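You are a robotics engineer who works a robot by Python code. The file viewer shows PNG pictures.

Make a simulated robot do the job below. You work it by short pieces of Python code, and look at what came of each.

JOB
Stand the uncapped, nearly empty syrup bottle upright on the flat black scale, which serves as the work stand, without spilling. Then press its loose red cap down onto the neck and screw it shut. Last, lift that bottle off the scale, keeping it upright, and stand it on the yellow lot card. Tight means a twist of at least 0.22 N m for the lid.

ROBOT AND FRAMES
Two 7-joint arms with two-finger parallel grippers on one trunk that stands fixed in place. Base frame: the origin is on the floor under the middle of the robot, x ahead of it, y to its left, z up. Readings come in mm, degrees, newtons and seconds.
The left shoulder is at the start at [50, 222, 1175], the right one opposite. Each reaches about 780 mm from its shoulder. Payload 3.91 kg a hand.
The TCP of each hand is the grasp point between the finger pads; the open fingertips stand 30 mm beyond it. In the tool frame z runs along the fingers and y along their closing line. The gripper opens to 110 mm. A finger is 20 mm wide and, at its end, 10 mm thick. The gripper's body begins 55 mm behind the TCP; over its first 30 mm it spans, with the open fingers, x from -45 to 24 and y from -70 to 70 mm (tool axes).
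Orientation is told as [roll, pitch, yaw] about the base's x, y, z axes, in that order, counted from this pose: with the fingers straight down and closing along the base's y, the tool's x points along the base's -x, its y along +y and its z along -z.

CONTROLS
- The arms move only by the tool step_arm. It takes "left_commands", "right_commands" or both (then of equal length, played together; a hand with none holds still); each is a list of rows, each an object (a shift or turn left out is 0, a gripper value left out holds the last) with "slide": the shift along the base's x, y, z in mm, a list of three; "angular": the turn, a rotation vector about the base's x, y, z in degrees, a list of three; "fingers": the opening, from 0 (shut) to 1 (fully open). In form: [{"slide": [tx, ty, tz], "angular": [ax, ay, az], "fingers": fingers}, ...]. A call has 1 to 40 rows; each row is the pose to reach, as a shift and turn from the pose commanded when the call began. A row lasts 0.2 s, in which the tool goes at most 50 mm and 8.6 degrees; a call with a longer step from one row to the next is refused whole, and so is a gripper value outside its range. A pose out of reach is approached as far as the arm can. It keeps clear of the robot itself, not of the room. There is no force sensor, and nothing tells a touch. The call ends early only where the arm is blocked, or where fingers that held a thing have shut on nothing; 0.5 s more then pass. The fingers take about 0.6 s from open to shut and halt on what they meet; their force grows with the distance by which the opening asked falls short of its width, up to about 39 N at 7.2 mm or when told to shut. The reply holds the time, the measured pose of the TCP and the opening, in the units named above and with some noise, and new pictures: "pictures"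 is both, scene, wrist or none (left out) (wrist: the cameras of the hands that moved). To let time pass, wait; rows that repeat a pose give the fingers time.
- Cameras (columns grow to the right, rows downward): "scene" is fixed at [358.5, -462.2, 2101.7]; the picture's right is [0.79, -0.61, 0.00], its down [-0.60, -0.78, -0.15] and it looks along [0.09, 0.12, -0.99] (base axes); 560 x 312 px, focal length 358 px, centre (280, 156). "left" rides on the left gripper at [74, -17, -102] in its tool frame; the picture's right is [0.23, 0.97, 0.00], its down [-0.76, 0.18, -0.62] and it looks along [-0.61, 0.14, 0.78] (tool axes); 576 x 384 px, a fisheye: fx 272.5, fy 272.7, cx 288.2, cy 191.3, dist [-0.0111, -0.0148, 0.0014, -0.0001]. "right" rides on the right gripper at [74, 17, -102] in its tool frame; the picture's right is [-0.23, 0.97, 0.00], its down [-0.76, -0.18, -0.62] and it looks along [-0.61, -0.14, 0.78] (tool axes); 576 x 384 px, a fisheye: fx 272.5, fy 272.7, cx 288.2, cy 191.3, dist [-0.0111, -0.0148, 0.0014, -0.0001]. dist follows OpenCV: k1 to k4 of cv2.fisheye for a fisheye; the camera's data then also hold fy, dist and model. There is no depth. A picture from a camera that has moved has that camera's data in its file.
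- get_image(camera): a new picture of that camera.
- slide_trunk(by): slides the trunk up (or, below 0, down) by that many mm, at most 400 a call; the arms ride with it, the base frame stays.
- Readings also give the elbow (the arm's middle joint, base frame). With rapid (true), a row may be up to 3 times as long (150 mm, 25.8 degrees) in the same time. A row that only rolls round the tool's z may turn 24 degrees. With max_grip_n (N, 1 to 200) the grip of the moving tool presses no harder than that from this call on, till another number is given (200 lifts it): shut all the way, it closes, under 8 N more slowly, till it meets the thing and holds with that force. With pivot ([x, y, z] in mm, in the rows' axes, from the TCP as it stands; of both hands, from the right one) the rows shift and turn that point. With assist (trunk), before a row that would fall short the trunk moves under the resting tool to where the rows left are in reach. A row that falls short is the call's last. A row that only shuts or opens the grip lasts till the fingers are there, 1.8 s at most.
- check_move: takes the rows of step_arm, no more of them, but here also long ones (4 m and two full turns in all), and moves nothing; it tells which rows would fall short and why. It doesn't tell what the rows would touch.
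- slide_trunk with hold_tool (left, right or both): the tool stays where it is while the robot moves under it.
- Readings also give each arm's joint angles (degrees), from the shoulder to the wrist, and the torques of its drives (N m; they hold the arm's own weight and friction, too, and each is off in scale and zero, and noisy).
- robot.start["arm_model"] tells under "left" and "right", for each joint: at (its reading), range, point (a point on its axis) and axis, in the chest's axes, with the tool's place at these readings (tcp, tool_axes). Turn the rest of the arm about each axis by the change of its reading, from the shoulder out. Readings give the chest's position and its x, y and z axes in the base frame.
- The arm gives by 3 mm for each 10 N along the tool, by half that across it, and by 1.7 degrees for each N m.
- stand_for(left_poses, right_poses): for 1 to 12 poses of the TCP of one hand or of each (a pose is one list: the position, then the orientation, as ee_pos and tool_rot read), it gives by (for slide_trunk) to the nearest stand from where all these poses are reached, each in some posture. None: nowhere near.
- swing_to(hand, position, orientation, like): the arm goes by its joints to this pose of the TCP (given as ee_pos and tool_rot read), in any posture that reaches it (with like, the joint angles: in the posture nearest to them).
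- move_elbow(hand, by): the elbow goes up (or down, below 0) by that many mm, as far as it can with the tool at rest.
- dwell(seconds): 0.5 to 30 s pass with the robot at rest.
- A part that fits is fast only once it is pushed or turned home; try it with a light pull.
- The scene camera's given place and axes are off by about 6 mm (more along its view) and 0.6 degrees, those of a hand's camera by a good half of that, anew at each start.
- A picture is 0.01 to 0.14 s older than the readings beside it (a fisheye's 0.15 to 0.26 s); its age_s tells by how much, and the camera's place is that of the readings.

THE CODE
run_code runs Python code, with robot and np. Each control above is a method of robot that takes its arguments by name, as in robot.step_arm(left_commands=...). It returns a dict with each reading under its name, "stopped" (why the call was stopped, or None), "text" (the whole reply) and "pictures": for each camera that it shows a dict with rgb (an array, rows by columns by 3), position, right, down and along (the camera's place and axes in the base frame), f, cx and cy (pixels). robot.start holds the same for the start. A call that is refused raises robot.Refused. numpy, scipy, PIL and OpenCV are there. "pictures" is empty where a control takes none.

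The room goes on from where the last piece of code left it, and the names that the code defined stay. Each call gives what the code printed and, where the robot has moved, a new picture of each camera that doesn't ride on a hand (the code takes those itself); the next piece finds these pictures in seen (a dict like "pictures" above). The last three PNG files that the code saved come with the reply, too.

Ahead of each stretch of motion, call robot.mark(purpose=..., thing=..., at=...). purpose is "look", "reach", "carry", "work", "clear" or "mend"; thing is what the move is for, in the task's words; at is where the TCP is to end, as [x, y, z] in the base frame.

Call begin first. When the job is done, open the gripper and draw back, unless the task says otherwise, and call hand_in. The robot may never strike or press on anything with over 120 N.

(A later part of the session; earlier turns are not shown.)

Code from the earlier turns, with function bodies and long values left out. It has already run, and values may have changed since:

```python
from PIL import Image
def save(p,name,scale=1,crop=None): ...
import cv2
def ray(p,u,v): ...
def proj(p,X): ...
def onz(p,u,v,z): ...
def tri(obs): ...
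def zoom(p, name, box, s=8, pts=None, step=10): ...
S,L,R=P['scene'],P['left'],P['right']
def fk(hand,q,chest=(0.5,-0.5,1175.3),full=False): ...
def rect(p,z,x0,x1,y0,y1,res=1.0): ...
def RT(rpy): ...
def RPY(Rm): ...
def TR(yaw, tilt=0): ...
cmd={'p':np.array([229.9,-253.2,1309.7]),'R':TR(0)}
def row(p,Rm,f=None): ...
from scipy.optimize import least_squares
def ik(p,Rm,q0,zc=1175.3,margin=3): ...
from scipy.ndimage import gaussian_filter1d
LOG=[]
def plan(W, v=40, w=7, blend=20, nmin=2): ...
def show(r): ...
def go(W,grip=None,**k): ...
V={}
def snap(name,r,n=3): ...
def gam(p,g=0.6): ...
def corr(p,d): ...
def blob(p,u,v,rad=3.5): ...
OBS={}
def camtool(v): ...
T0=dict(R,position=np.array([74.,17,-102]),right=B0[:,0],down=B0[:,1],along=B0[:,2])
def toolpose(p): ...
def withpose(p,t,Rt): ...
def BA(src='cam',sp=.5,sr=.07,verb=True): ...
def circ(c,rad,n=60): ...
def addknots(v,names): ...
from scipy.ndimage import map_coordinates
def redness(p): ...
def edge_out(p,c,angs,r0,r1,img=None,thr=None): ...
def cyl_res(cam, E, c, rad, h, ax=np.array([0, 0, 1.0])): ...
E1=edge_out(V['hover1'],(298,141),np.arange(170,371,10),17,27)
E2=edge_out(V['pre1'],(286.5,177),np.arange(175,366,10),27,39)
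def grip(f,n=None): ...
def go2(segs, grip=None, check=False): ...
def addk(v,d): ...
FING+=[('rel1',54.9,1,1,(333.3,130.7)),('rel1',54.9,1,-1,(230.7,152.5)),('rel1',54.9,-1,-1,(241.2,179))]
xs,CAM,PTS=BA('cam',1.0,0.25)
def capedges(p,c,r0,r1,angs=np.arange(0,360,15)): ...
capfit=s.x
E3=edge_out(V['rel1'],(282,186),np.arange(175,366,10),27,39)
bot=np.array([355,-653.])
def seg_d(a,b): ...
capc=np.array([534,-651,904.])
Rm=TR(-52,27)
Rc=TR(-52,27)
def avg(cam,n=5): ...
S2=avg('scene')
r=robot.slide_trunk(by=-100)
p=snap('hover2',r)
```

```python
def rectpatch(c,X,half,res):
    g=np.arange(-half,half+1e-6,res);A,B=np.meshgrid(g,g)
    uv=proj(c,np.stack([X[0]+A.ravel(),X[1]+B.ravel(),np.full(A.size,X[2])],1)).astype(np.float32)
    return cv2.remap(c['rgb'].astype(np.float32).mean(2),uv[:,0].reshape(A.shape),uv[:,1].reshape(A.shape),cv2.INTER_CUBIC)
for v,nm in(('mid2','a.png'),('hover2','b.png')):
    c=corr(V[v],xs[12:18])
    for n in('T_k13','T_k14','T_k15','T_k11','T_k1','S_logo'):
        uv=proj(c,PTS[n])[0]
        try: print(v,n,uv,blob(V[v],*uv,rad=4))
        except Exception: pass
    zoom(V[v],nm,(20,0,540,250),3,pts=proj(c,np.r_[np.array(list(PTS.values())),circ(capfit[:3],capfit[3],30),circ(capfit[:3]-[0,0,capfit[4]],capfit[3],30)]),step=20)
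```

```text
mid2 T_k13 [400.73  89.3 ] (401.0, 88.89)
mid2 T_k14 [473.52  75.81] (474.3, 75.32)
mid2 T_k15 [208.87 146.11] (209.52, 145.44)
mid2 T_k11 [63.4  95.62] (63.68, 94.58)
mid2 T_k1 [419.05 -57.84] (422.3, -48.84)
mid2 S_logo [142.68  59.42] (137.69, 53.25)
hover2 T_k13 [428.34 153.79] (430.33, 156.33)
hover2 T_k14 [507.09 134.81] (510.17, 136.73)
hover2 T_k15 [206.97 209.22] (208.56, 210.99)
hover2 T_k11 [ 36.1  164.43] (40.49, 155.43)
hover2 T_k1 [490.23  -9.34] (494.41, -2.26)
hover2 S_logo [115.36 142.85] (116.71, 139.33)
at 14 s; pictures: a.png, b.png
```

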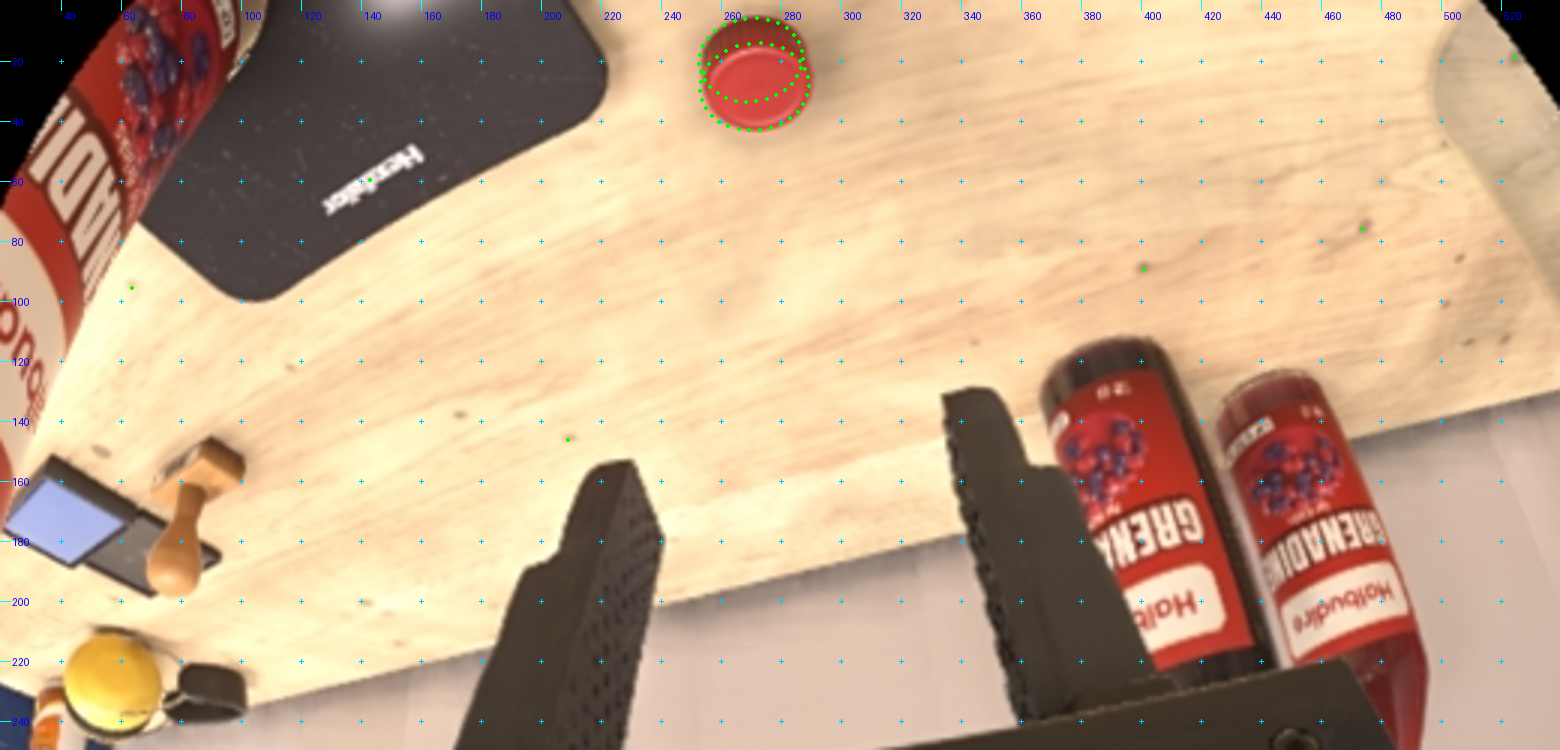

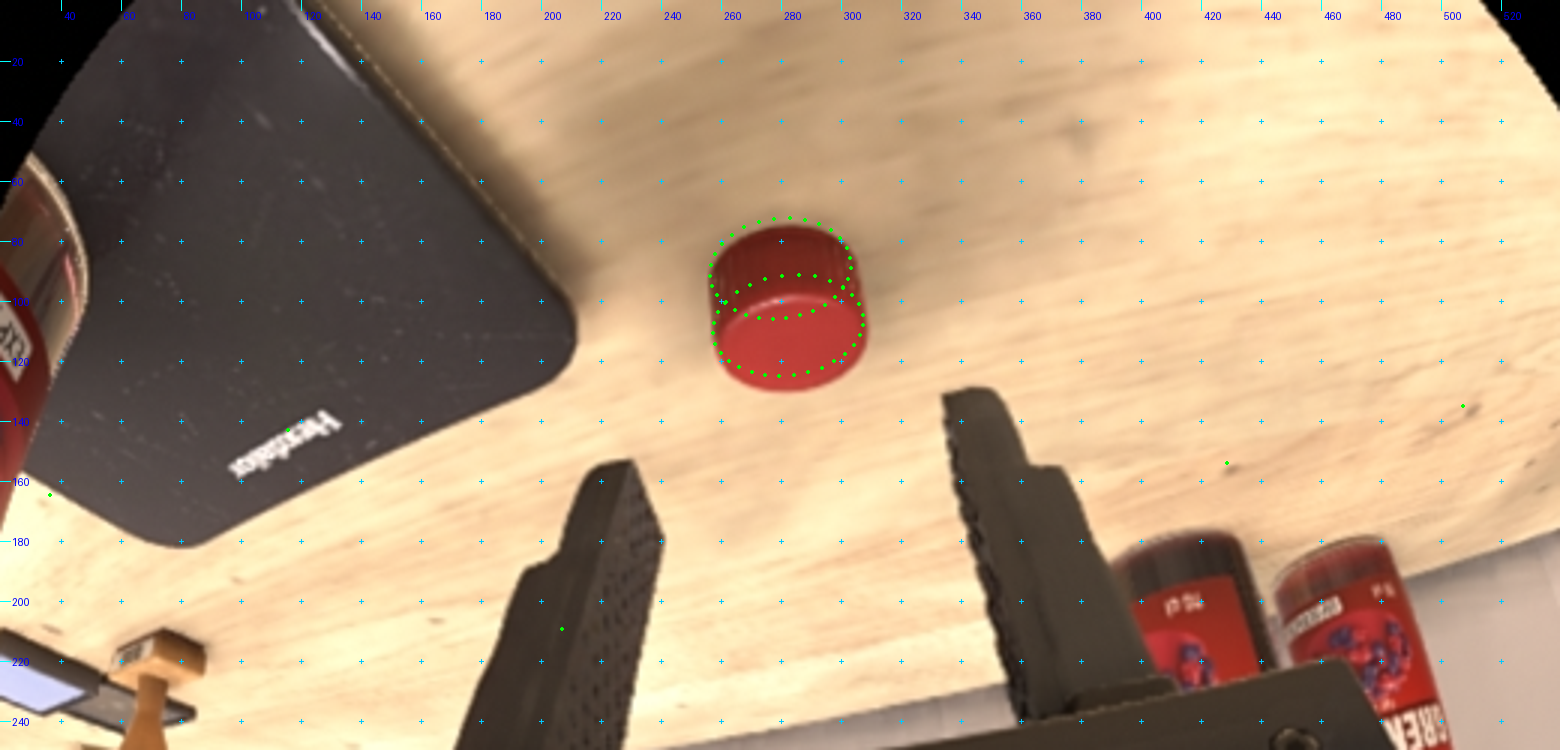

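```python
addk('mid2',{'T_k13':(401,88.9),'T_k14':(474.3,75.3),'T_k15':(209.5,145.4),'T_k11':(63.7,94.6),'T_k16':(173,137.7),'T_k17':(116.5,122),'T_k18':(53.3,150)})
addk('hover2',{'T_k13':(430.3,156.3),'T_k14':(510.2,136.7),'T_k16':(165,206.5),'T_k17':(98.5,193),'T_k18':(36.5,209.2)})
addk('rel1',{'T_k18':(188.3,183.5)})
for n in('T_k16','T_k17','T_k18'):
    PTS[n]=onz(corr(V['mid2'],xs[12:18]),*OBS[n]['mid2'],894.5)
for n in('T_k16','T_k17'):
    uv=proj(CAM['scene'],PTS[n])[0];print(n,uv)
    try: OBS[n]['scene']=blob(S2,*uv,rad=3);print(OBS[n]['scene'])
    except Exception: pass
def edge50(img,c,angs,r0,r1):
    out=[]
    for a in np.radians(angs):
        rr=np.arange(r0-3,r1+3,.1);u=c[0]+rr*np.cos(a);v=c[1]+rr*np.sin(a)
        s=map_coordinates(img,[v,u],order=3,mode='nearest');g=np.gradient(gaussian_filter1d(s,6));i=30+np.argmin(g[30:-30])
        w=np.clip(-g[i-20:i+21],0,None)**2;j=(w*rr[i-20:i+21]).sum()/w.sum();out.append((c[0]+j*np.cos(a),c[1]+j*np.sin(a)))
    return np.array(out)
G=lambda p:-p['rgb'][...,1].astype(float)
A24=np.arange(0,360,15)
CE={'rel1':edge50(G(V['rel1']),(392,109),A24,7,15),'pre1':edge50(G(V['pre1']),(331.5,218.5),A24,5,12),'hover1':edge50(G(V['hover1']),(328.5,202.5),A24,4,11),'scene':edge50(G(S),(354.6,223.3),A24,3.5,8),'mid2':edge50(G(V['mid2']),(272,24),A24,14,22),'hover2':edge50(G(V['hover2']),(282.5,102),A24,22,33)}
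_a=np.linspace(0,2*np.pi,72,endpoint=False);_b=np.linspace(0,2*np.pi,180,endpoint=False);_N=np.stack([np.cos(_b),np.sin(_b)])
def cappts(b,rad,h,ax=np.array([0,0,1.]),ch=1.0):
    e1=np.cross(ax,[0,1,0.]);e1/=np.linalg.norm(e1);e2=np.cross(ax,e1);ring=np.outer(np.cos(_a),e1)+np.outer(np.sin(_a),e2)
    return np.r_[b+rad*ring,b+ax*(h-ch)+rad*ring,b+ax*h+(rad-ch)*ring]
def hull_res(cam,E,X): return (E@_N-(proj(cam,X)@_N).max(0)).max(1)
def BA2(src='cam',sp=.9,sr=.22,extra=None,e0=(),verb=True):
    hv=[v for v in V if v not in('scene','left') and any(v in o for o in OBS.values())]
    VV=dict(V)
    for v in hv:
        r=V[v]['r']
        if src=='read':VV[v]=withpose(V[v],r['right_ee_pos'],RT(r['right_tool_rot']))
        if src=='fk':VV[v]=withpose(V[v],*fk('right',r['right_joint angles'],r['chest position']))
    names=list(OBS);X0=np.array([PTS[n][:2] for n in names]);by={};ne=len(e0)
    for i,n in enumerate(names):
        for v,uv in OBS[n].items(): by.setdefault(v,([],[]));by[v][0].append(i);by[v][1].append(uv)
    isT=np.array([n[0]=='T' for n in names]);o=23+6*len(hv)
    def unpack(x):
        cams={'scene':corr(S,x[0:6]),'left':corr(L,x[6:12])}
        for i,v in enumerate(hv): cams[v]=corr(VV[v],x[12:18]+x[23+6*i:29+6*i])
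        return cams,np.c_[x[o+ne:].reshape(-1,2),np.where(isT,x[18],x[19])]
    def f(x,verbose=False):
        cams,X=unpack(x);res=[]
        for v,(ii,uv) in by.items():
            e=proj(cams[v],X[ii])-uv;res.append(e.ravel()/0.3)
            if verbose:
                for i,ee in zip(ii,e):
                    if np.abs(ee).max()>0.8:print('  res',names[i],v,ee)
        e=proj(corr(T0,x[12:18]),[[sx*(10+x[20]),sy*(op/2+x[21]),30+x[22]] for v,op,sx,sy,uv in FING])-[a[4] for a in FING]
        res+=[e.ravel()/.5,x[0:6]/[4,4,7,.4,.4,.4],x[6:12]/[2.5,2.5,4,.25,.25,.25],x[12:18]/[2.5,2.5,4,.25,.25,.25],x[20:23]/[.5,.5,.7]]
        for i in range(len(hv)):res.append(x[23+6*i:29+6*i]/[sp,sp,sp,sr,sr,sr])
        if extra:res.append(extra(cams,x,x[o:o+ne]))
        return np.concatenate(res)
    x0=np.r_[xs[:23],np.zeros(6*len(hv)),e0,X0.ravel()]
    s=least_squares(f,x0,loss='soft_l1',f_scale=2,x_scale='jac',max_nfev=25);f(s.x,verb)
    sd=np.sqrt(np.diag(np.linalg.inv(s.jac.T@s.jac)))
    print(src,'right',s.x[12:18],'+-',sd[12:18],'\nz',s.x[18:20],sd[18:20],'fing',s.x[20:23],'cost',s.cost,len(s.fun),'\nextra',s.x[o:o+ne],sd[o:o+ne])
    if verb:
        for v,d in zip(hv,s.x[23:o].reshape(-1,6)):print('   ',v,d)
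    cams,X=unpack(s.x);return s.x,cams,dict(zip(names,X)),s.x[o:o+ne]
def ex_cap(cams,x,e):
    X=cappts(np.r_[e[:2],x[18]],e[2],e[3]);return np.r_[np.concatenate([hull_res(cams[v],E,X)-e[4] for v,E in CE.items()])/0.5,e[4]/0.3]
for src in('read','cam'):
    xs,CAM,PTS,ec=BA2(src,extra=ex_cap,e0=[534,-651,15.7,19,0],verb=src=='cam')
    t,Rt=toolpose(corr(CAM['hover2'],-xs[12:18]));print('tool',t,RPY(Rt),'cap base rel',np.r_[ec[:2],xs[18]]-t)
u_=np.array([np.cos(np.radians(-52)),np.sin(np.radians(-52)),0]);y_=np.array([-u_[1],u_[0],0])
for uv in[(195,85),(207,100),(212,112),(210,122),(200,130),(180,139)]:
    d=onz(CAM['hover2'],*uv,xs[19])-np.r_[ec[:2],0];print('scale edge fwd/lat',round(d@u_,1),round(d@y_,1))
```

```text
T_k16 [380.37 286.22]
(380.61, 286.72)
T_k17 [356.74 297.7 ]
(356.94, 298.3)
read right [ 1.3  -3.64  2.89 -0.05  0.31  0.02] +- [0.34 0.55 1.01 0.12 0.12 0.09] 
z [898.19 916.34] [1.51 1.56] fing [-0.53  0.72 -0.15] cost 68.99873826051703 432 
extra [ 533.56 -647.72   15.88   19.64   -0.16] [0.91 1.08 0.15 0.3  0.09]
tool [ 523.09 -638.69  973.5 ] [  0.39 -27.01 -52.38] cap base rel [ 10.47  -9.03 -75.31]
  res T_k11 start [ 0.12 -0.94]
cam right [ 1.25 -3.61  2.87 -0.03  0.33  0.01] +- [0.34 0.54 1.01 0.12 0.12 0.09] 
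z [897.5  915.55] [1.57 1.61] fing [-0.52  0.73 -0.1 ] cost 69.578369114747 432 
extra [ 533.18 -649.08   15.88   19.67   -0.16] [0.93 1.15 0.15 0.3  0.09]
    start [-0.28  0.29  2.48  0.01 -0.06 -0.09]
    hover1 [ 0.21 -0.64 -1.89  0.01  0.34 -0.49]
    pre1 [-0.76  1.38 -0.73 -0.18 -0.03 -0.  ]
    rel1 [-0.08 -0.46  0.59 -0.01 -0.2   0.04]
    mid2 [-0.55  0.97 -1.38 -0.08  0.01 -0.04]
    hover2 [-0.06 -1.58  1.84  0.12 -0.08  0.1 ]
tool [ 522.71 -640.03  972.9 ] [  0.37 -27.   -52.37] cap base rel [ 10.47  -9.05 -75.4 ]
scale edge fwd/lat -40.0 -39.3
scale edge fwd/lat -26.9 -38.1
scale edge fwd/lat -16.5 -39.7
scale edge fwd/lat -8.6 -44.6
scale edge fwd/lat -4.0 -53.9
scale edge fwd/lat -1.2 -70.8
at 14 s; pictures: none, as the robot has not moved
```

```python
tgt=cmd['p']+[5.6,-2.75,-40.1]
r=go2([([(tgt+[0,0,22],Rc,0.39),(tgt,Rc,0.39)],dict(v=18,blend=8))])
if r:
    p=snap('pre2',r);print(toolpose(p)[0]);save(p,'a.png',2)
    CE['pre2']=edge50(G(p),(283,160),A24,24,38)
    zoom(p,'b.png',(220,105,360,215),8,pts=CE['pre2'])
```

```text
5 every row is in reach
15.1 None [529.2, -639.5, 934.6] [0.1, -27.0, -52.2] open 43.1 
  q [-56.7, 129.9, 15.9, 47.5, -57.0, 51.3, -144.3] 
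  tau [11.34, 6.86, 3.0, -3.88, -0.23, -0.51, 0.04] elbow [225.6, -448.5, 1167.2] chest 1074.5
cam pos spread [0. 0. 0.]
[ 528.58 -641.27  934.19]
at 15 s; pictures: scene, a.png, b.png
```

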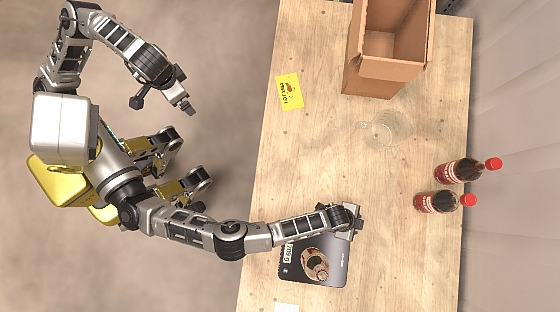

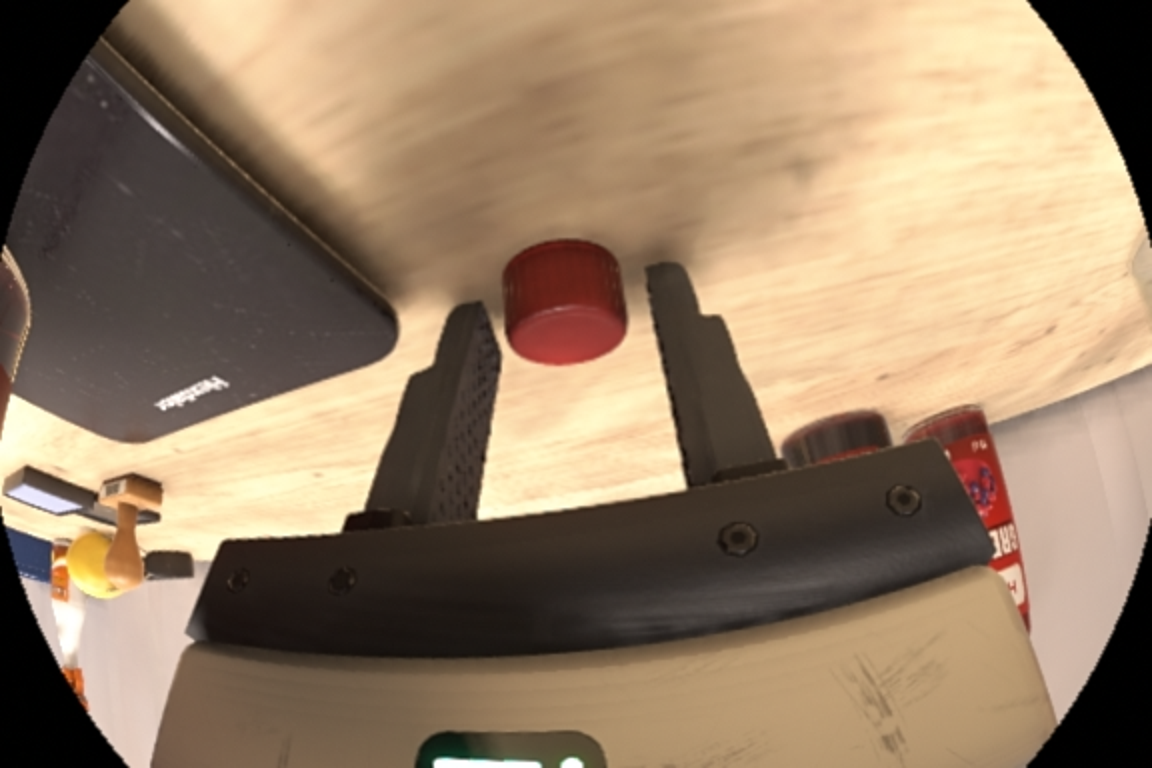

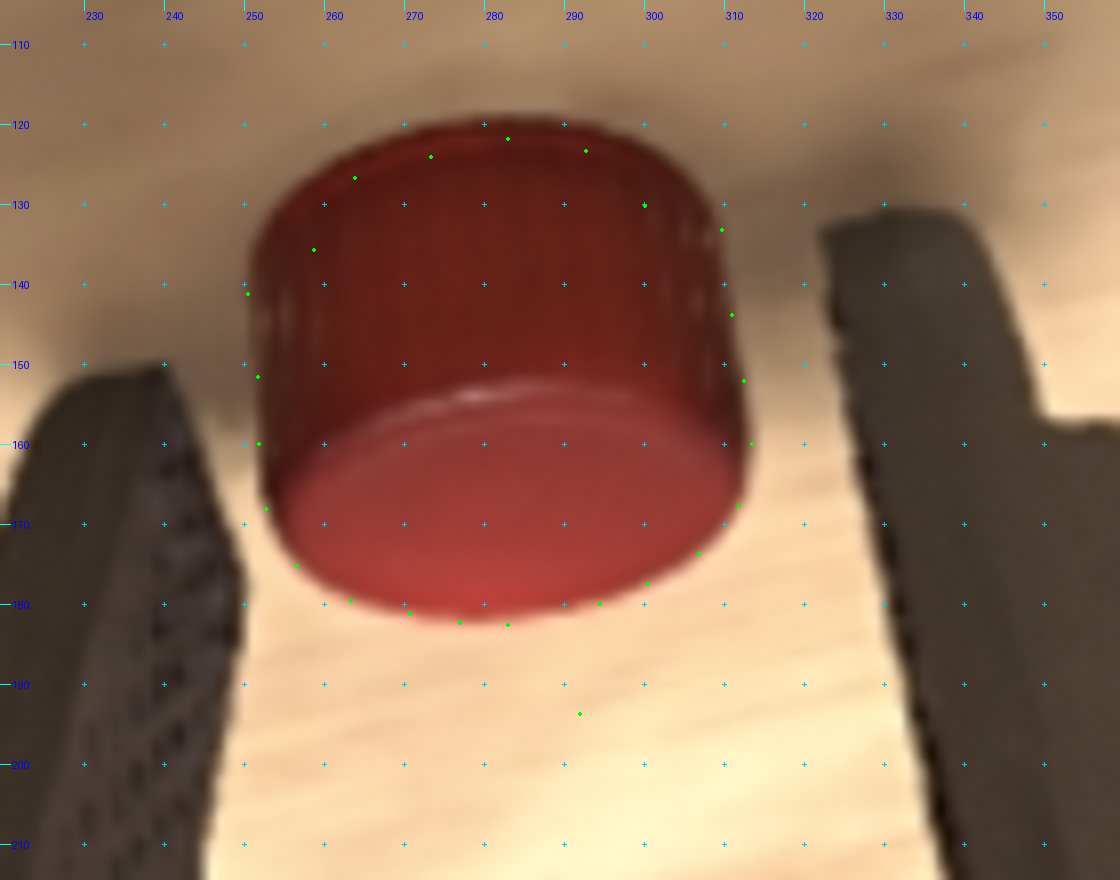

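```python
E=edge50(G(V['pre2']),(281.5,151),np.arange(0,360,10),27,37);CE['pre2']=E
TC=corr(T0,xs[12:18]);Rt=toolpose(V['pre2'])[1];up=Rt.T@[0,0,1.]
s=least_squares(lambda x:hull_res(TC,E,cappts(x[:3],ec[2],ec[3],up))-ec[4],[10,0,35.],loss='soft_l1',f_scale=.3)
b=Rt@s.x;print('cap base in tool',s.x,'fwd',b@u_,'lat',b@y_,'z',b[2],np.round(s.fun,1))
```

```text
cap base in tool [ 8.89 -0.54 35.31] fwd 8.115941266550303 lat -0.4679179281030252 z -35.50088342881455 [ 0.3 -0.  -0.9 -0.5  0.  -0.   0.   0.  -0.   0.2  0.2 -0.1  0.   0.  -0.5 -0.2  0.2 -0.2 -0.3  0.3  0.4  0.2  0.1 -0.  -0.  -0.2 -0.2 -0.1  0.   0.   0.1
  0.   0.2  0.5 -0.1  0. ]
at 15 s; pictures: none, as the robot has not moved
```

```python
r=grip(0.0,25)
p=snap('held2',r);print(toolpose(p)[0]);save(p,'a.png',2)
zoom(gam(p),'b.png',(220,105,360,215),8,pts=CE['pre2'])
```

```text
15.9 None [529.2, -639.6, 934.7] [0.1, -27.0, -52.2] open 31.4 
  q [-56.6, 129.9, 15.9, 47.5, -57.0, 51.3, -144.3] 
  tau [10.84, 7.46, 3.28, -4.17, -0.14, -0.45, 0.0] elbow [222.0, -446.1, 1164.4] chest 1074.5
cam pos spread [0. 0. 0.]
[ 528.58 -641.37  934.28]
at 16 s; pictures: scene, a.png, b.png
```

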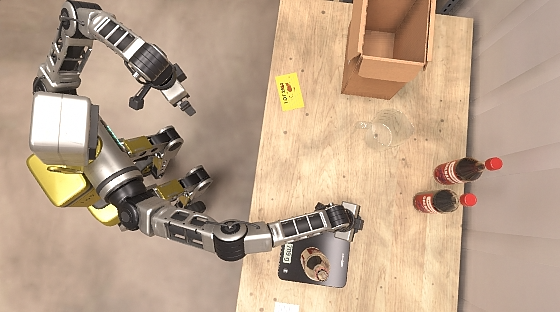

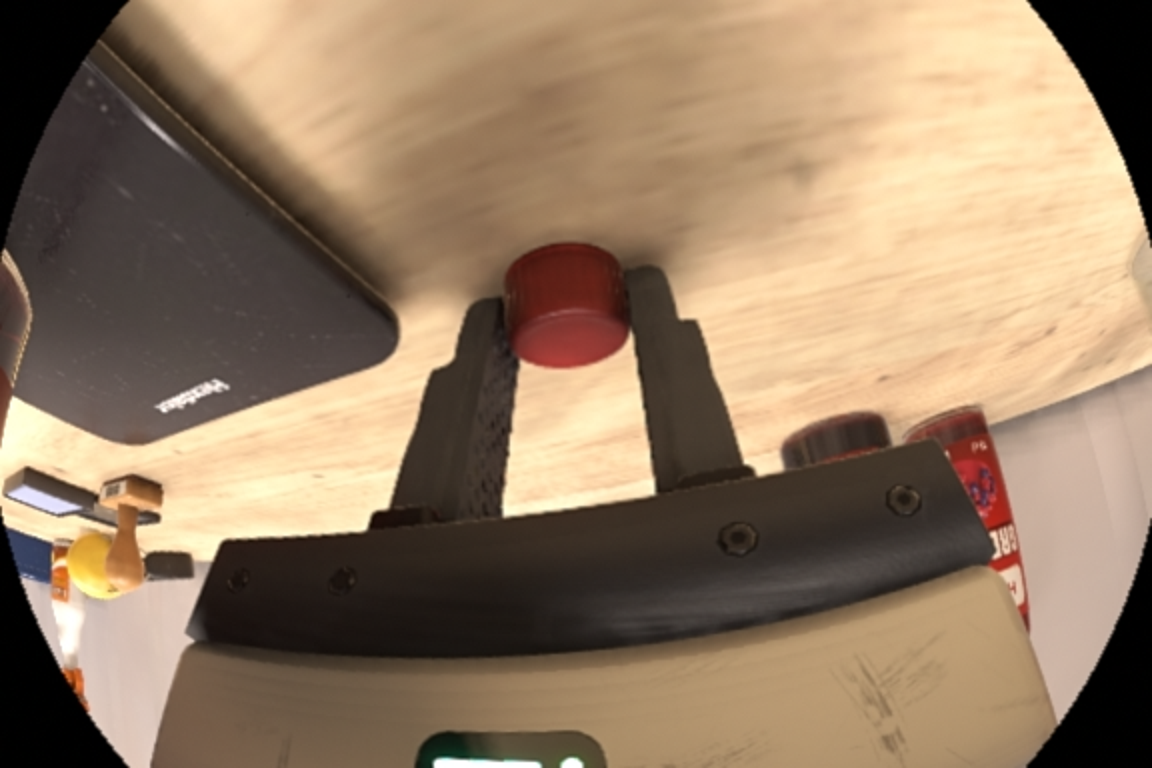

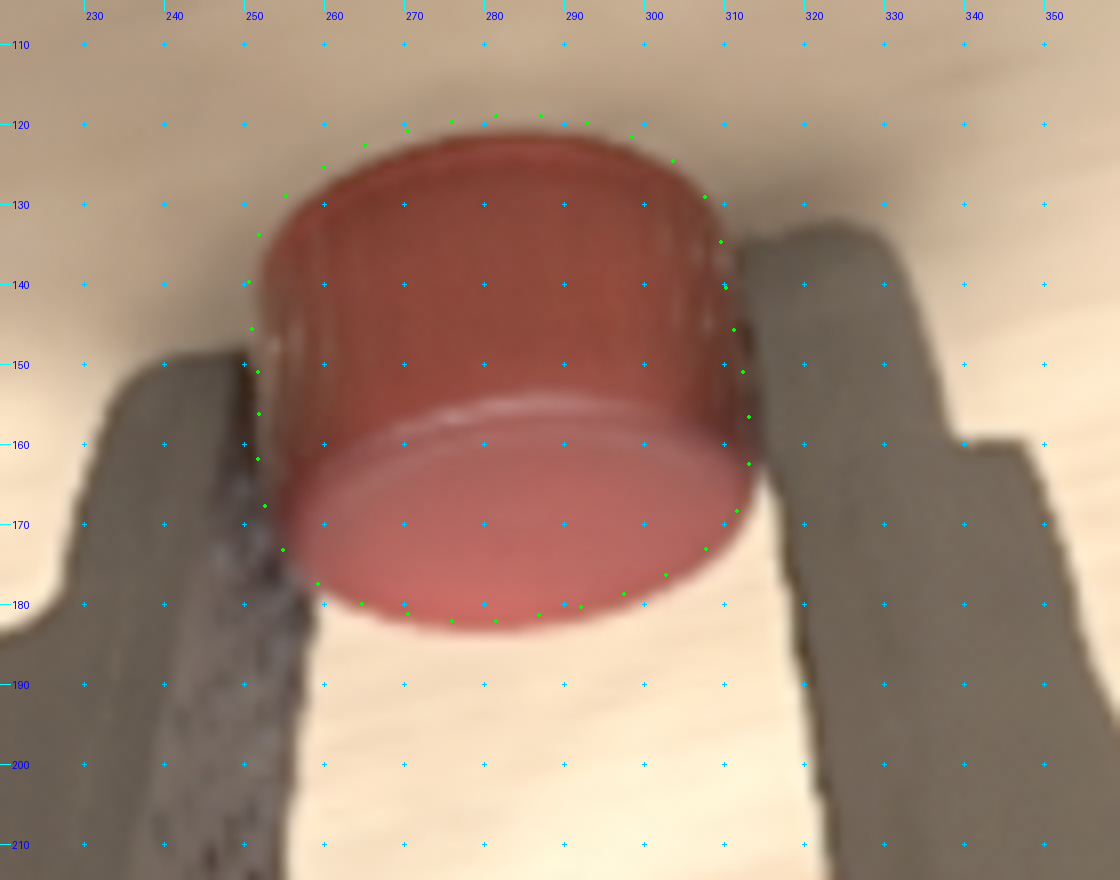

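```python
AH=np.r_[np.arange(35,126,6),np.arange(205,326,6)]
E=edge50(G(V['held2']),(283,152.5),AH,27,37)
s=least_squares(lambda x:hull_res(TC,E,cappts(x[:3],ec[2],ec[3],up))-ec[4],[10,0,35.],loss='soft_l1',f_scale=.3)
capT=s.x.copy();b=Rt@s.x;print('cap base in tool',s.x,'fwd',b@u_,'lat',b@y_,'z',b[2],s.fun.std())
EH2=E
print('mouth',tri([(CAM['rel1'],282.3,213.5),(CAM['scene'],322,275.2)]))
print('mouth before',tri([(CAM['pre1'],286.2,204.5),(CAM['scene'],258.6,208.6),(CAM['hover1'],298.6,154.8)]))
s=least_squares(lambda x:np.r_[cyl_res(CAM['hover1'],E1,x[:3],x[3],3.5),cyl_res(CAM['pre1'],E2,x[:3],x[3],3.5)],[326,-432,1174,15.5]);print('ring before',s.x,s.fun.std())
for z in(1188,1192,1196):
    s=least_squares(lambda x:cyl_res(CAM['rel1'],E3,np.r_[x[:2],z],x[2],3.5),[356,-650,16]);print('ring',z,s.x,s.fun.std())
mod=np.concatenate([circ([354.5,-650,z],35,80) for z in(925,960,1000,1040,1080)])
zoom(V['mid2'],'a.png',(0,0,150,240),4,pts=proj(CAM['mid2'],mod))
zoom(V['rel1'],'b.png',(230,25,345,150),8,pts=proj(CAM['rel1'],mod))
```

```text
cap base in tool [ 8.22 -0.09 34.5 ] fwd 8.34912847954363 lat -0.018148062288622674 z -34.47263289697087 0.13307125330137953
mouth (array([ 352.44, -646.96, 1213.91]), [1.2, 1.2])
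mouth before (array([ 326.36, -430.25, 1193.42]), [0.3, 0.9, 0.7])
ring before [ 328.58 -432.88 1172.48   16.74] 0.5721765929651222
ring 1188 [ 355.92 -654.14   17.2 ] 0.2755504201898998
ring 1192 [ 354.86 -651.25   16.56] 0.2740868239549593
ring 1196 [ 353.81 -648.35   15.93] 0.27273900356918307
at 16 s; pictures: a.png, b.png
```

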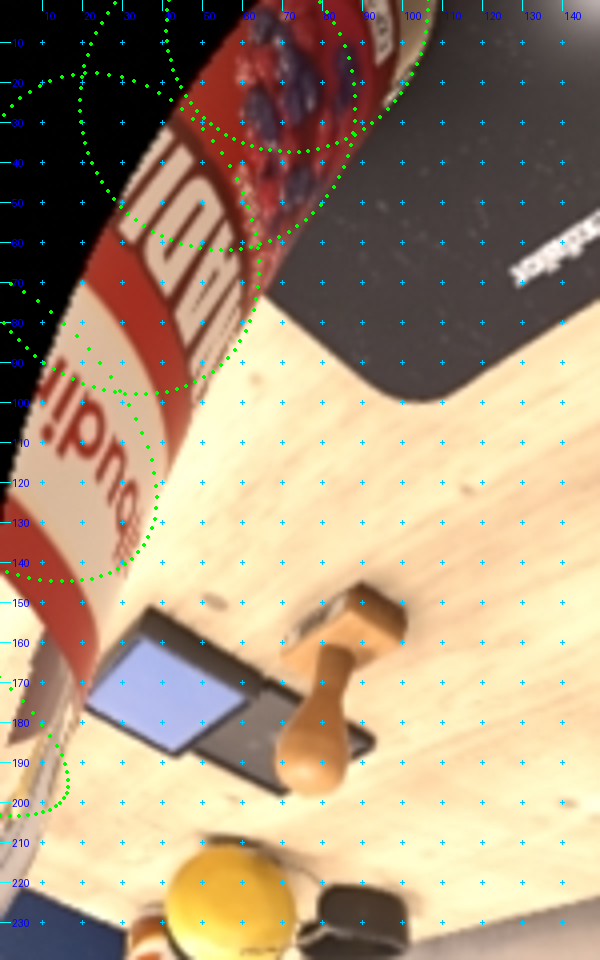

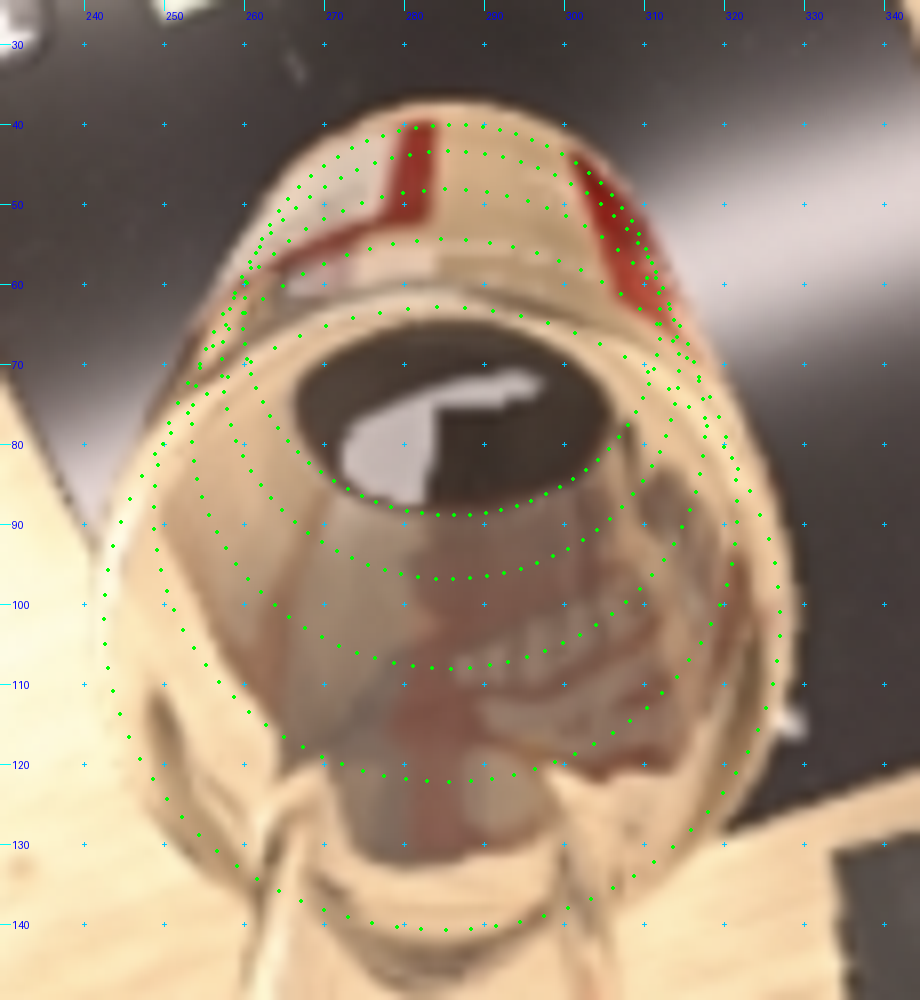

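```python
robot.mark(purpose='carry',thing='red cap onto the bottle neck',at=[349,-642,1236])
r=robot.slide_trunk(by=155);cmd['p']=cmd['p']+[0,0,155];LOG.append(r);show(r)
if r['right_opening']>28 and not r['stopped']:
    r=go2([([([522,-638,1215],Rc),([445,-640,1278],Rc),([360,-641,1275],Rc),([349,-641,1259],Rc)],dict(v=34,blend=18))])
    if r:
        p=snap('hover3',r,5);print(toolpose(p)[0]);save(p,'a.png',2)
        zoom(gam(p,.8),'b.png',(220,40,350,200),7,pts=EH2)
```

```text
18.4 None [529.2, -641.0, 1087.4] [0.1, -27.0, -52.2] open 31.4 
  q [-56.9, 129.9, 16.0, 47.3, -56.9, 51.3, -144.4] 
  tau [11.4, 7.35, 3.24, -4.42, -0.14, -0.34, -0.03] elbow [223.7, -448.6, 1320.5] chest 1229.2
12 every row is in reach
21.1 None [348.4, -641.0, 1257.4] [0.1, -27.0, -52.2] open 31.4 
  q [16.0, 122.5, -16.4, 81.1, -75.3, 74.5, -143.0] 
  tau [3.51, 13.48, 6.2, -2.74, -0.13, -0.38, 0.02] elbow [26.5, -477.8, 1383.3] chest 1229.3
cam pos spread [0. 0. 0.]
[ 348.44 -643.36 1257.83]
at 21 s; pictures: scene, a.png, b.png
```

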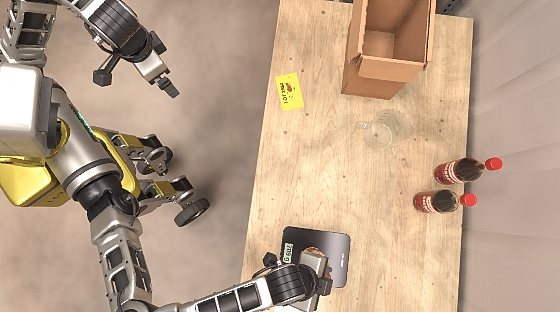

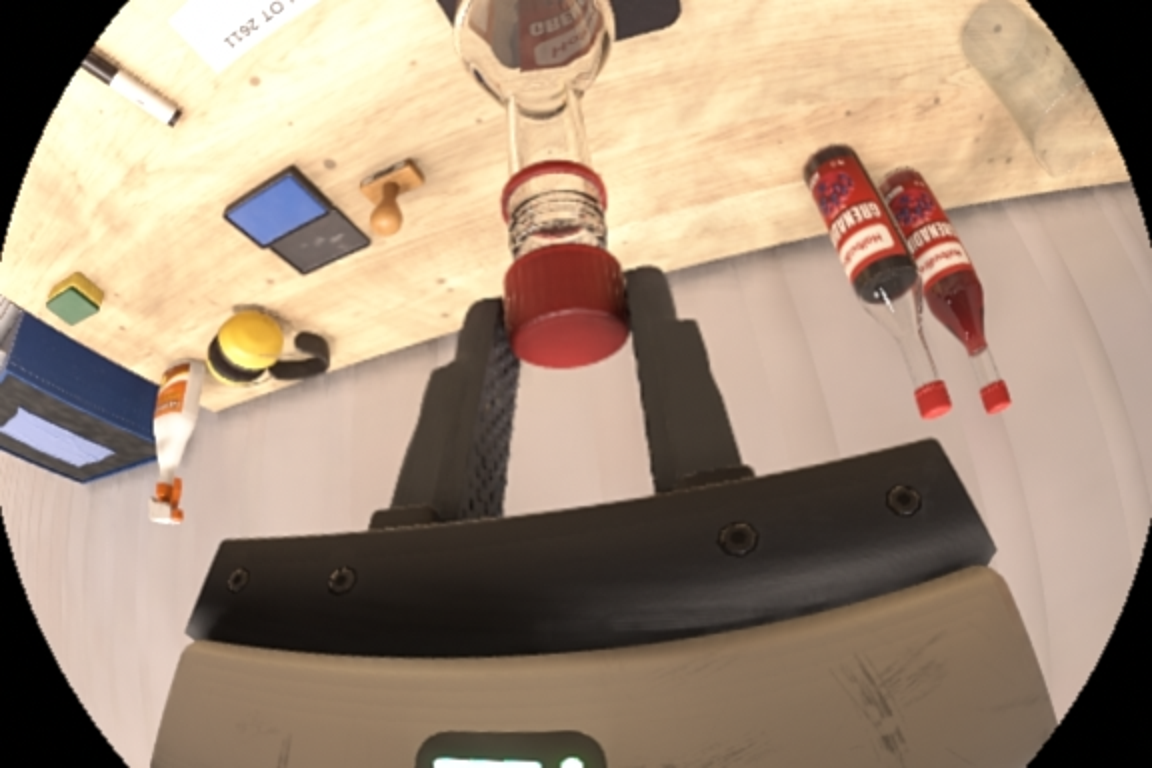

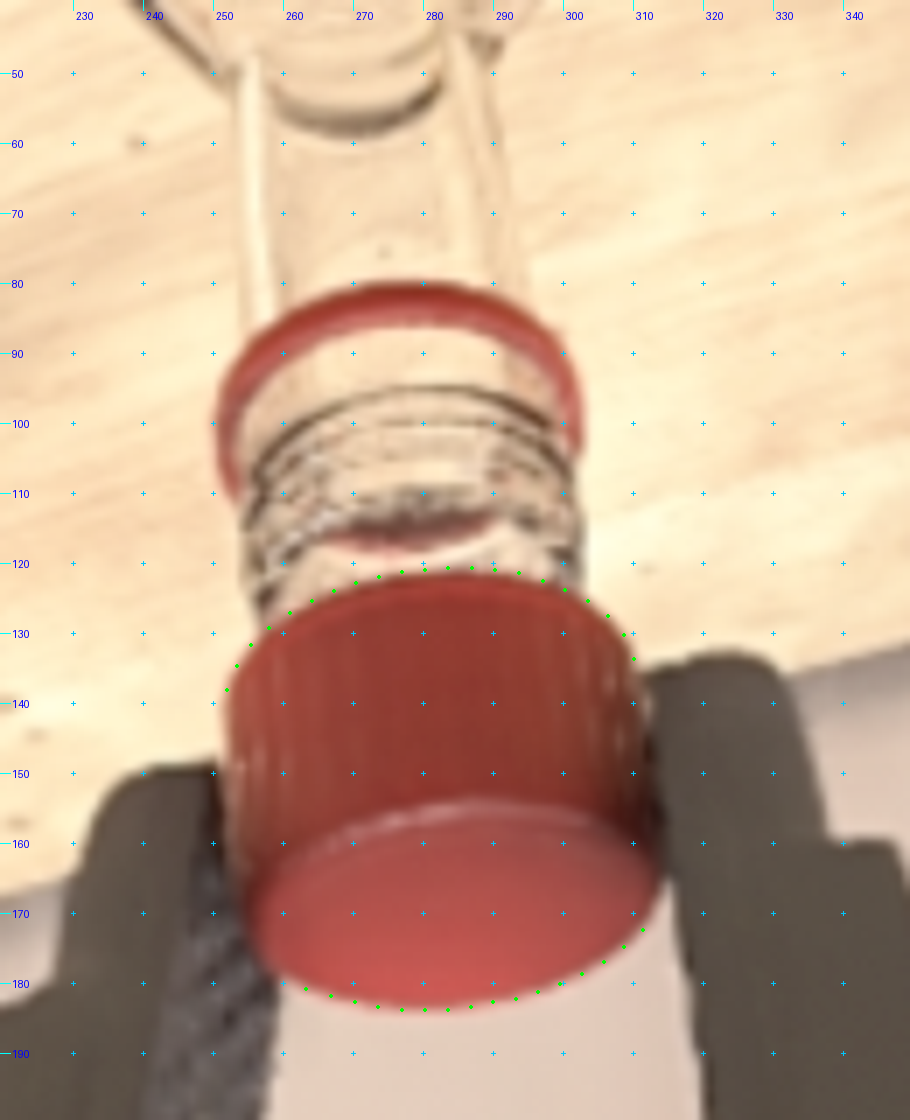

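```python
def autoknots(v,names=None,tol=4):
    c=corr(V[v],xs[12:18])
    for n in names:
        uv=proj(c,PTS[n])[0]
        if not(12<uv[0]<560 and 10<uv[1]<260):continue
        try:b=blob(V[v],*uv,rad=4.5)
        except Exception: continue
        print(v,n,uv,np.array(b)-uv)
        if np.hypot(*(uv-b))<tol:OBS[n][v]=b
autoknots('hover3',['T_k10','T_k11','T_k12','T_k13','T_k14','T_k15','T_k17','T_k18'])
RG=lambda p:p['rgb'][...,0].astype(float)*0.5-p['rgb'][...,1]
RE={'hover1':edge50(G(V['hover1']),(298,141),np.arange(230,371,8),18,26),'pre1':edge50(G(V['pre1']),(286.5,177),np.arange(225,366,8),27,38),'rel1':edge50(G(V['rel1']),(282,186),np.arange(176,366,8),27,38),'hover3':edge50(G(V['hover3']),(276.5,100),np.arange(176,366,8),18,29)}
CE.pop('pre2',None)
def ringpts(c,rad,h): return cappts(c-[0,0,h],rad,h,ch=0.01)
def ex2(cams,x,e):
    res=[ex_cap(cams,x,e[:5])]
    for v,E in RE.items():
        c=np.r_[e[5:7],x[18]+e[9]] if v in('hover1','pre1') else np.r_[e[7:9],x[19]+e[9]]
        res.append((hull_res(cams[v],E,ringpts(c,e[10],e[11]))-e[4])/0.3)
    res.append((proj(cams['scene'],np.r_[e[5:7],x[18]+e[9]])[0]-[259.1,208.8])/.3)
    res.append((proj(cams['scene'],np.r_[e[7:9],x[19]+e[9]+18])[0]-[322,275.2])/.4)
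    res.append([(e[11]-3)/1.5])
    return np.concatenate(res)
for src in('read','cam'):
    xs,CAM,PTS,e2=BA2(src,extra=ex2,e0=np.r_[ec,327,-431,354,-649,279,16,3],verb=src=='cam')
    TC=corr(T0,xs[12:18]);t,Rt3=toolpose(corr(CAM['hover3'],-xs[12:18]))
    EH3=edge50(G(V['hover3']),(283,152.5),np.r_[np.arange(35,126,6),np.arange(205,326,6)],27,37)
    s=least_squares(lambda x:hull_res(TC,EH2,cappts(x[:3],e2[2],e2[3],up))-e2[4],[10,0,35.],loss='soft_l1',f_scale=.3)
    cb=t+Rt3@s.x;ringc=np.r_[e2[7:9],xs[19]+e2[9]];d=ringc-cb
    print('tool',t,RPY(Rt3),'capT',s.x,'capbase',cb,'ring',ringc,'fwd',d@u_,'lat',d@y_,'dz',d[2])
s=least_squares(lambda x:hull_res(TC,EH3,cappts(x[:3],e2[2],e2[3],up))-e2[4],[10,0,35.],loss='soft_l1',f_scale=.3);print(s.x)
```

```text
hover3 T_k10 [126.84  39.  ] [0.08 1.13]
hover3 T_k11 [206.49  30.57] [-0.21  0.74]
hover3 T_k12 [498.21  13.82] [-0.05  0.2 ]
hover3 T_k13 [423.93  56.  ] [0.04 0.38]
hover3 T_k14 [467.92  49.84] [-0.17  0.42]
hover3 T_k15 [299.11  86.44] [-4.3  1.2]
hover3 T_k17 [239.33  59.43] [-0.23  0.83]
hover3 T_k18 [164.31  81.14] [0.12 0.69]
read right [ 1.26 -3.58  2.74 -0.05  0.33  0.03] +- [0.33 0.52 0.96 0.11 0.12 0.08] 
z [898.19 916.55] [1.44 1.47] fing [-0.52  0.75 -0.2 ] cost 81.72379909923717 541 
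extra [ 533.49 -647.67   15.89   19.64   -0.17  327.38 -428.99  353.27 -646.37  279.5    15.96    3.09] [0.88 1.03 0.14 0.3  0.09 0.7  0.96 0.75 1.22 1.6  0.2  0.62]
tool [ 348.55 -640.64 1257.47] [  0.24 -27.1  -52.29] capT [ 8.26 -0.07 34.29] capbase [ 353.67 -647.14 1223.18] ring [ 353.27 -646.37 1196.05] fwd -0.8536387986643305 lat 0.16866115859643854 dz -27.12477799574026
  res T_k11 start [ 0.15 -1.01]
cam right [ 1.21 -3.5   2.67 -0.01  0.35  0.01] +- [0.33 0.52 0.96 0.11 0.12 0.08] 
z [897.38 915.84] [1.5  1.52] fing [-0.51  0.78 -0.15] cost 83.54210452251623 541 
extra [ 533.33 -649.24   15.91   19.68   -0.17  326.98 -430.22  353.52 -648.47  279.77   16.02    3.02] [0.91 1.1  0.14 0.3  0.09 0.71 0.96 0.76 1.27 1.66 0.21 0.63]
    start [-0.31  0.35  2.1   0.   -0.05 -0.1 ]
    hover1 [-0.29 -0.55 -1.91 -0.02  0.37 -0.5 ]
    pre1 [-0.64  2.33 -0.65 -0.09 -0.05 -0.03]
    rel1 [-0.67 -0.43  0.79 -0.04 -0.14  0.04]
    mid2 [-0.54  1.05 -1.2  -0.09  0.02 -0.04]
    hover2 [-0.03 -1.59  2.04  0.12 -0.07  0.1 ]
    hover3 [ 0.8  -0.59 -0.44  0.03 -0.09  0.03]
tool [ 348.71 -642.49 1257.49] [  0.2  -27.05 -52.27] capT [ 8.21 -0.1  34.46] capbase [ 353.85 -649.08 1223.06] ring [ 353.52 -648.47 1195.61] fwd -0.686009143050106 lat 0.12218260200080504 dz -27.445510169179443
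[ 8.06 -0.15 34.66]
at 21 s; pictures: none, as the robot has not moved
```

```python
def disp(name,ps):
    ims=[]
    d1,d2,d3,d4=[PTS['S_d%d'%i] for i in(1,2,3,4)];c=(d1+d2+d3+d4)/4;ex=(d2+d3-d1-d4);ex/=np.linalg.norm(ex);ey=np.cross(ex,[0,0,1.])
    A,B=np.meshgrid(np.arange(-48,48,.2),np.arange(-25,25,.2));X=c+A.ravel()[:,None]*ex+B.ravel()[:,None]*ey
    for p in ps:
        uv=proj(p,X).astype(np.float32);ims.append(cv2.remap(p['rgb'],uv[:,0].reshape(A.shape),uv[:,1].reshape(A.shape),cv2.INTER_LANCZOS4))
    Image.fromarray(np.hstack(ims)).save(name)
def sc():return corr(avg('scene',4),xs[0:6])
def lf():return corr(avg('left',4),xs[6:12])
s_ref=sc();l_ref=lf()
def rel(p,c=(280,120),angs=np.arange(190,351,8),r0=20,r1=32):
    Rt=toolpose(p)[1];upv=Rt.T@[0,0,1.]
    E=edge50(G(p),c,angs,r0,r1)
    s=least_squares(lambda x:hull_res(TC,E,cappts(x[:3]-upv*e2[11],e2[10],e2[11],upv,.01))-e2[4],[10,0,45.],loss='soft_l1',f_scale=.3)
    d=Rt@(s.x-capT);fw=-Rt[:,0].copy();fw[2]=0;fw/=np.linalg.norm(fw)
    print('ring rel cap: fwd %.2f lat %.2f dz %.2f  (res %.2f)'%(d@fw,d@Rt[:,1],d[2],s.fun.std()));return E
capT=np.array([8.2,-0.1,34.5])
rel(V['hover3'],(276.5,100),r0=18,r1=29)
p0=cmd['p']-0.75*u_+0.15*y_
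r=go2([([(p0+[0,0,-5],Rc),(p0+[0,0,-13],Rc)],dict(v=4,blend=2))])
p=snap('in1',r,5);print(toolpose(p)[0]);E=rel(p,(278.5,114))
zoom(gam(p,.8),'b.png',(220,60,350,200),7,pts=np.r_[EH3,E])
disp('c.png',[s_ref,sc(),lf()])
```

```text
ring rel cap: fwd -121.98 lat 20.00 dz 72.87  (res 5.45)
6 every row is in reach
22.7 None [348.7, -641.0, 1244.2] [0.1, -27.0, -52.2] open 31.4 
  q [16.8, 121.8, -18.1, 82.8, -76.2, 73.1, -141.8] 
  tau [4.49, 12.61, 5.97, -2.25, -0.26, -0.51, 0.02] elbow [22.6, -476.9, 1378.9] chest 1229.3
cam pos spread [0. 0. 0.]
[ 348.69 -640.51 1245.19]
ring rel cap: fwd 3.27 lat -0.56 dz -17.83  (res 2.95)
at 23 s; pictures: scene, b.png, c.png
```

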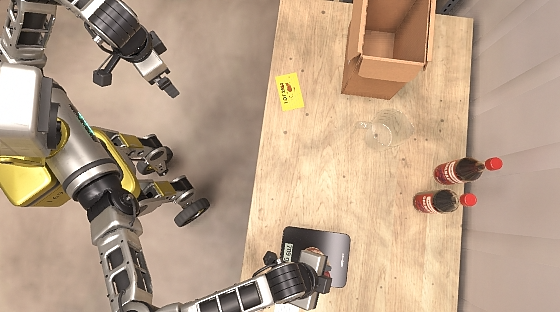

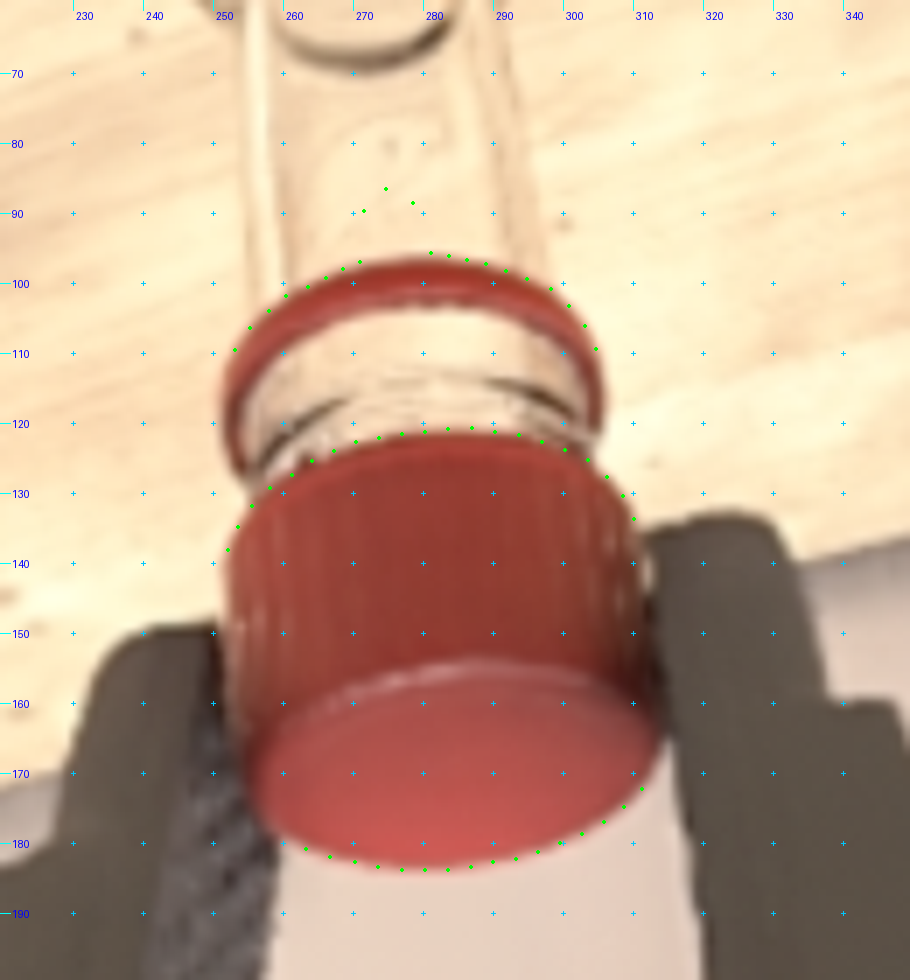

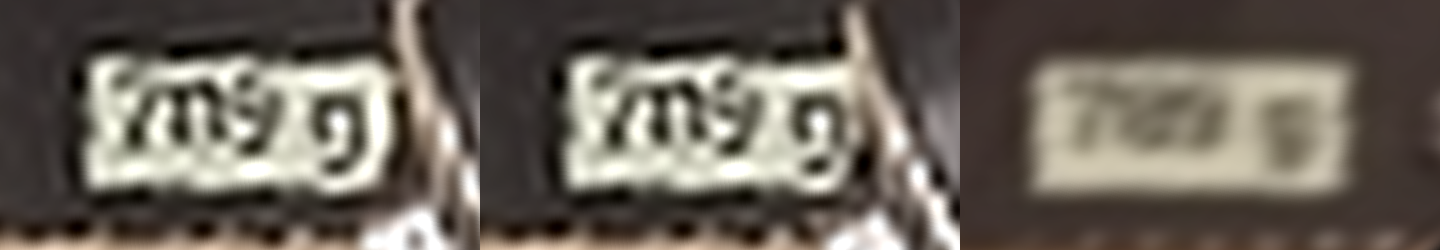

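```python
E=rel(V['hover3'],(276.5,103),np.arange(180,356,5),19,30)
E=rel(V['in1'],(278.5,121),np.arange(180,351,5),20,32)
```

```text
ring rel cap: fwd -123.54 lat 20.25 dz 74.76  (res 7.32)
ring rel cap: fwd 1.34 lat -0.29 dz -15.60  (res 0.13)
at 23 s; pictures: none, as the robot has not moved
```

```python
def rel(p,c=(280,120),angs=np.arange(190,351,8),r0=20,r1=32):
    Rt=toolpose(p)[1];upv=Rt.T@[0,0,1.]
    E=edge50(G(p),c,angs,r0,r1)
    ss=[least_squares(lambda x:hull_res(TC,E,cappts(x[:3]-upv*e2[11],e2[10],e2[11],upv,.01))-e2[4],capT-upv*k,loss='soft_l1',f_scale=.3) for k in(2,10,20,28)]
    s=min(ss,key=lambda s:s.cost)
    d=Rt@(s.x-capT);fw=-Rt[:,0].copy();fw[2]=0;fw/=np.linalg.norm(fw)
    print('ring rel cap: fwd %.2f lat %.2f dz %.2f  (res %.2f)'%(d@fw,d@Rt[:,1],d[2],s.fun.std()));return E
E=rel(V['hover3'],(276.5,103),np.arange(180,356,5),19,30)
r=go2([([(cmd['p']+[0,0,-11]+0.4*u_-0.2*y_,Rc)],dict(v=3))])
p=snap('in2',r,5);print(toolpose(p)[0]);E=rel(p,(280.5,136),np.arange(195,341,5),20,33)
zoom(gam(p,.8),'b.png',(220,60,350,200),7,pts=np.r_[EH3,E])
disp('c.png',[s_ref,sc(),lf()])
```

```text
ring rel cap: fwd -0.63 lat 0.02 dz -27.50  (res 0.11)
6 every row is in reach
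24.2 None [347.0, -639.7, 1236.4] [0.2, -27.1, -52.2] open 31.4 
  q [17.7, 121.3, -19.6, 84.0, -77.0, 72.0, -141.0] 
  tau [3.46, 11.85, 4.63, -1.34, -0.03, -0.27, 0.07] elbow [23.2, -479.9, 1377.1] chest 1229.4
cam pos spread [0. 0. 0.]
[ 347.75 -639.63 1236.56]
ring rel cap: fwd 2.56 lat -0.47 dz -6.89  (res 0.11)
at 24 s; pictures: scene, b.png, c.png
```

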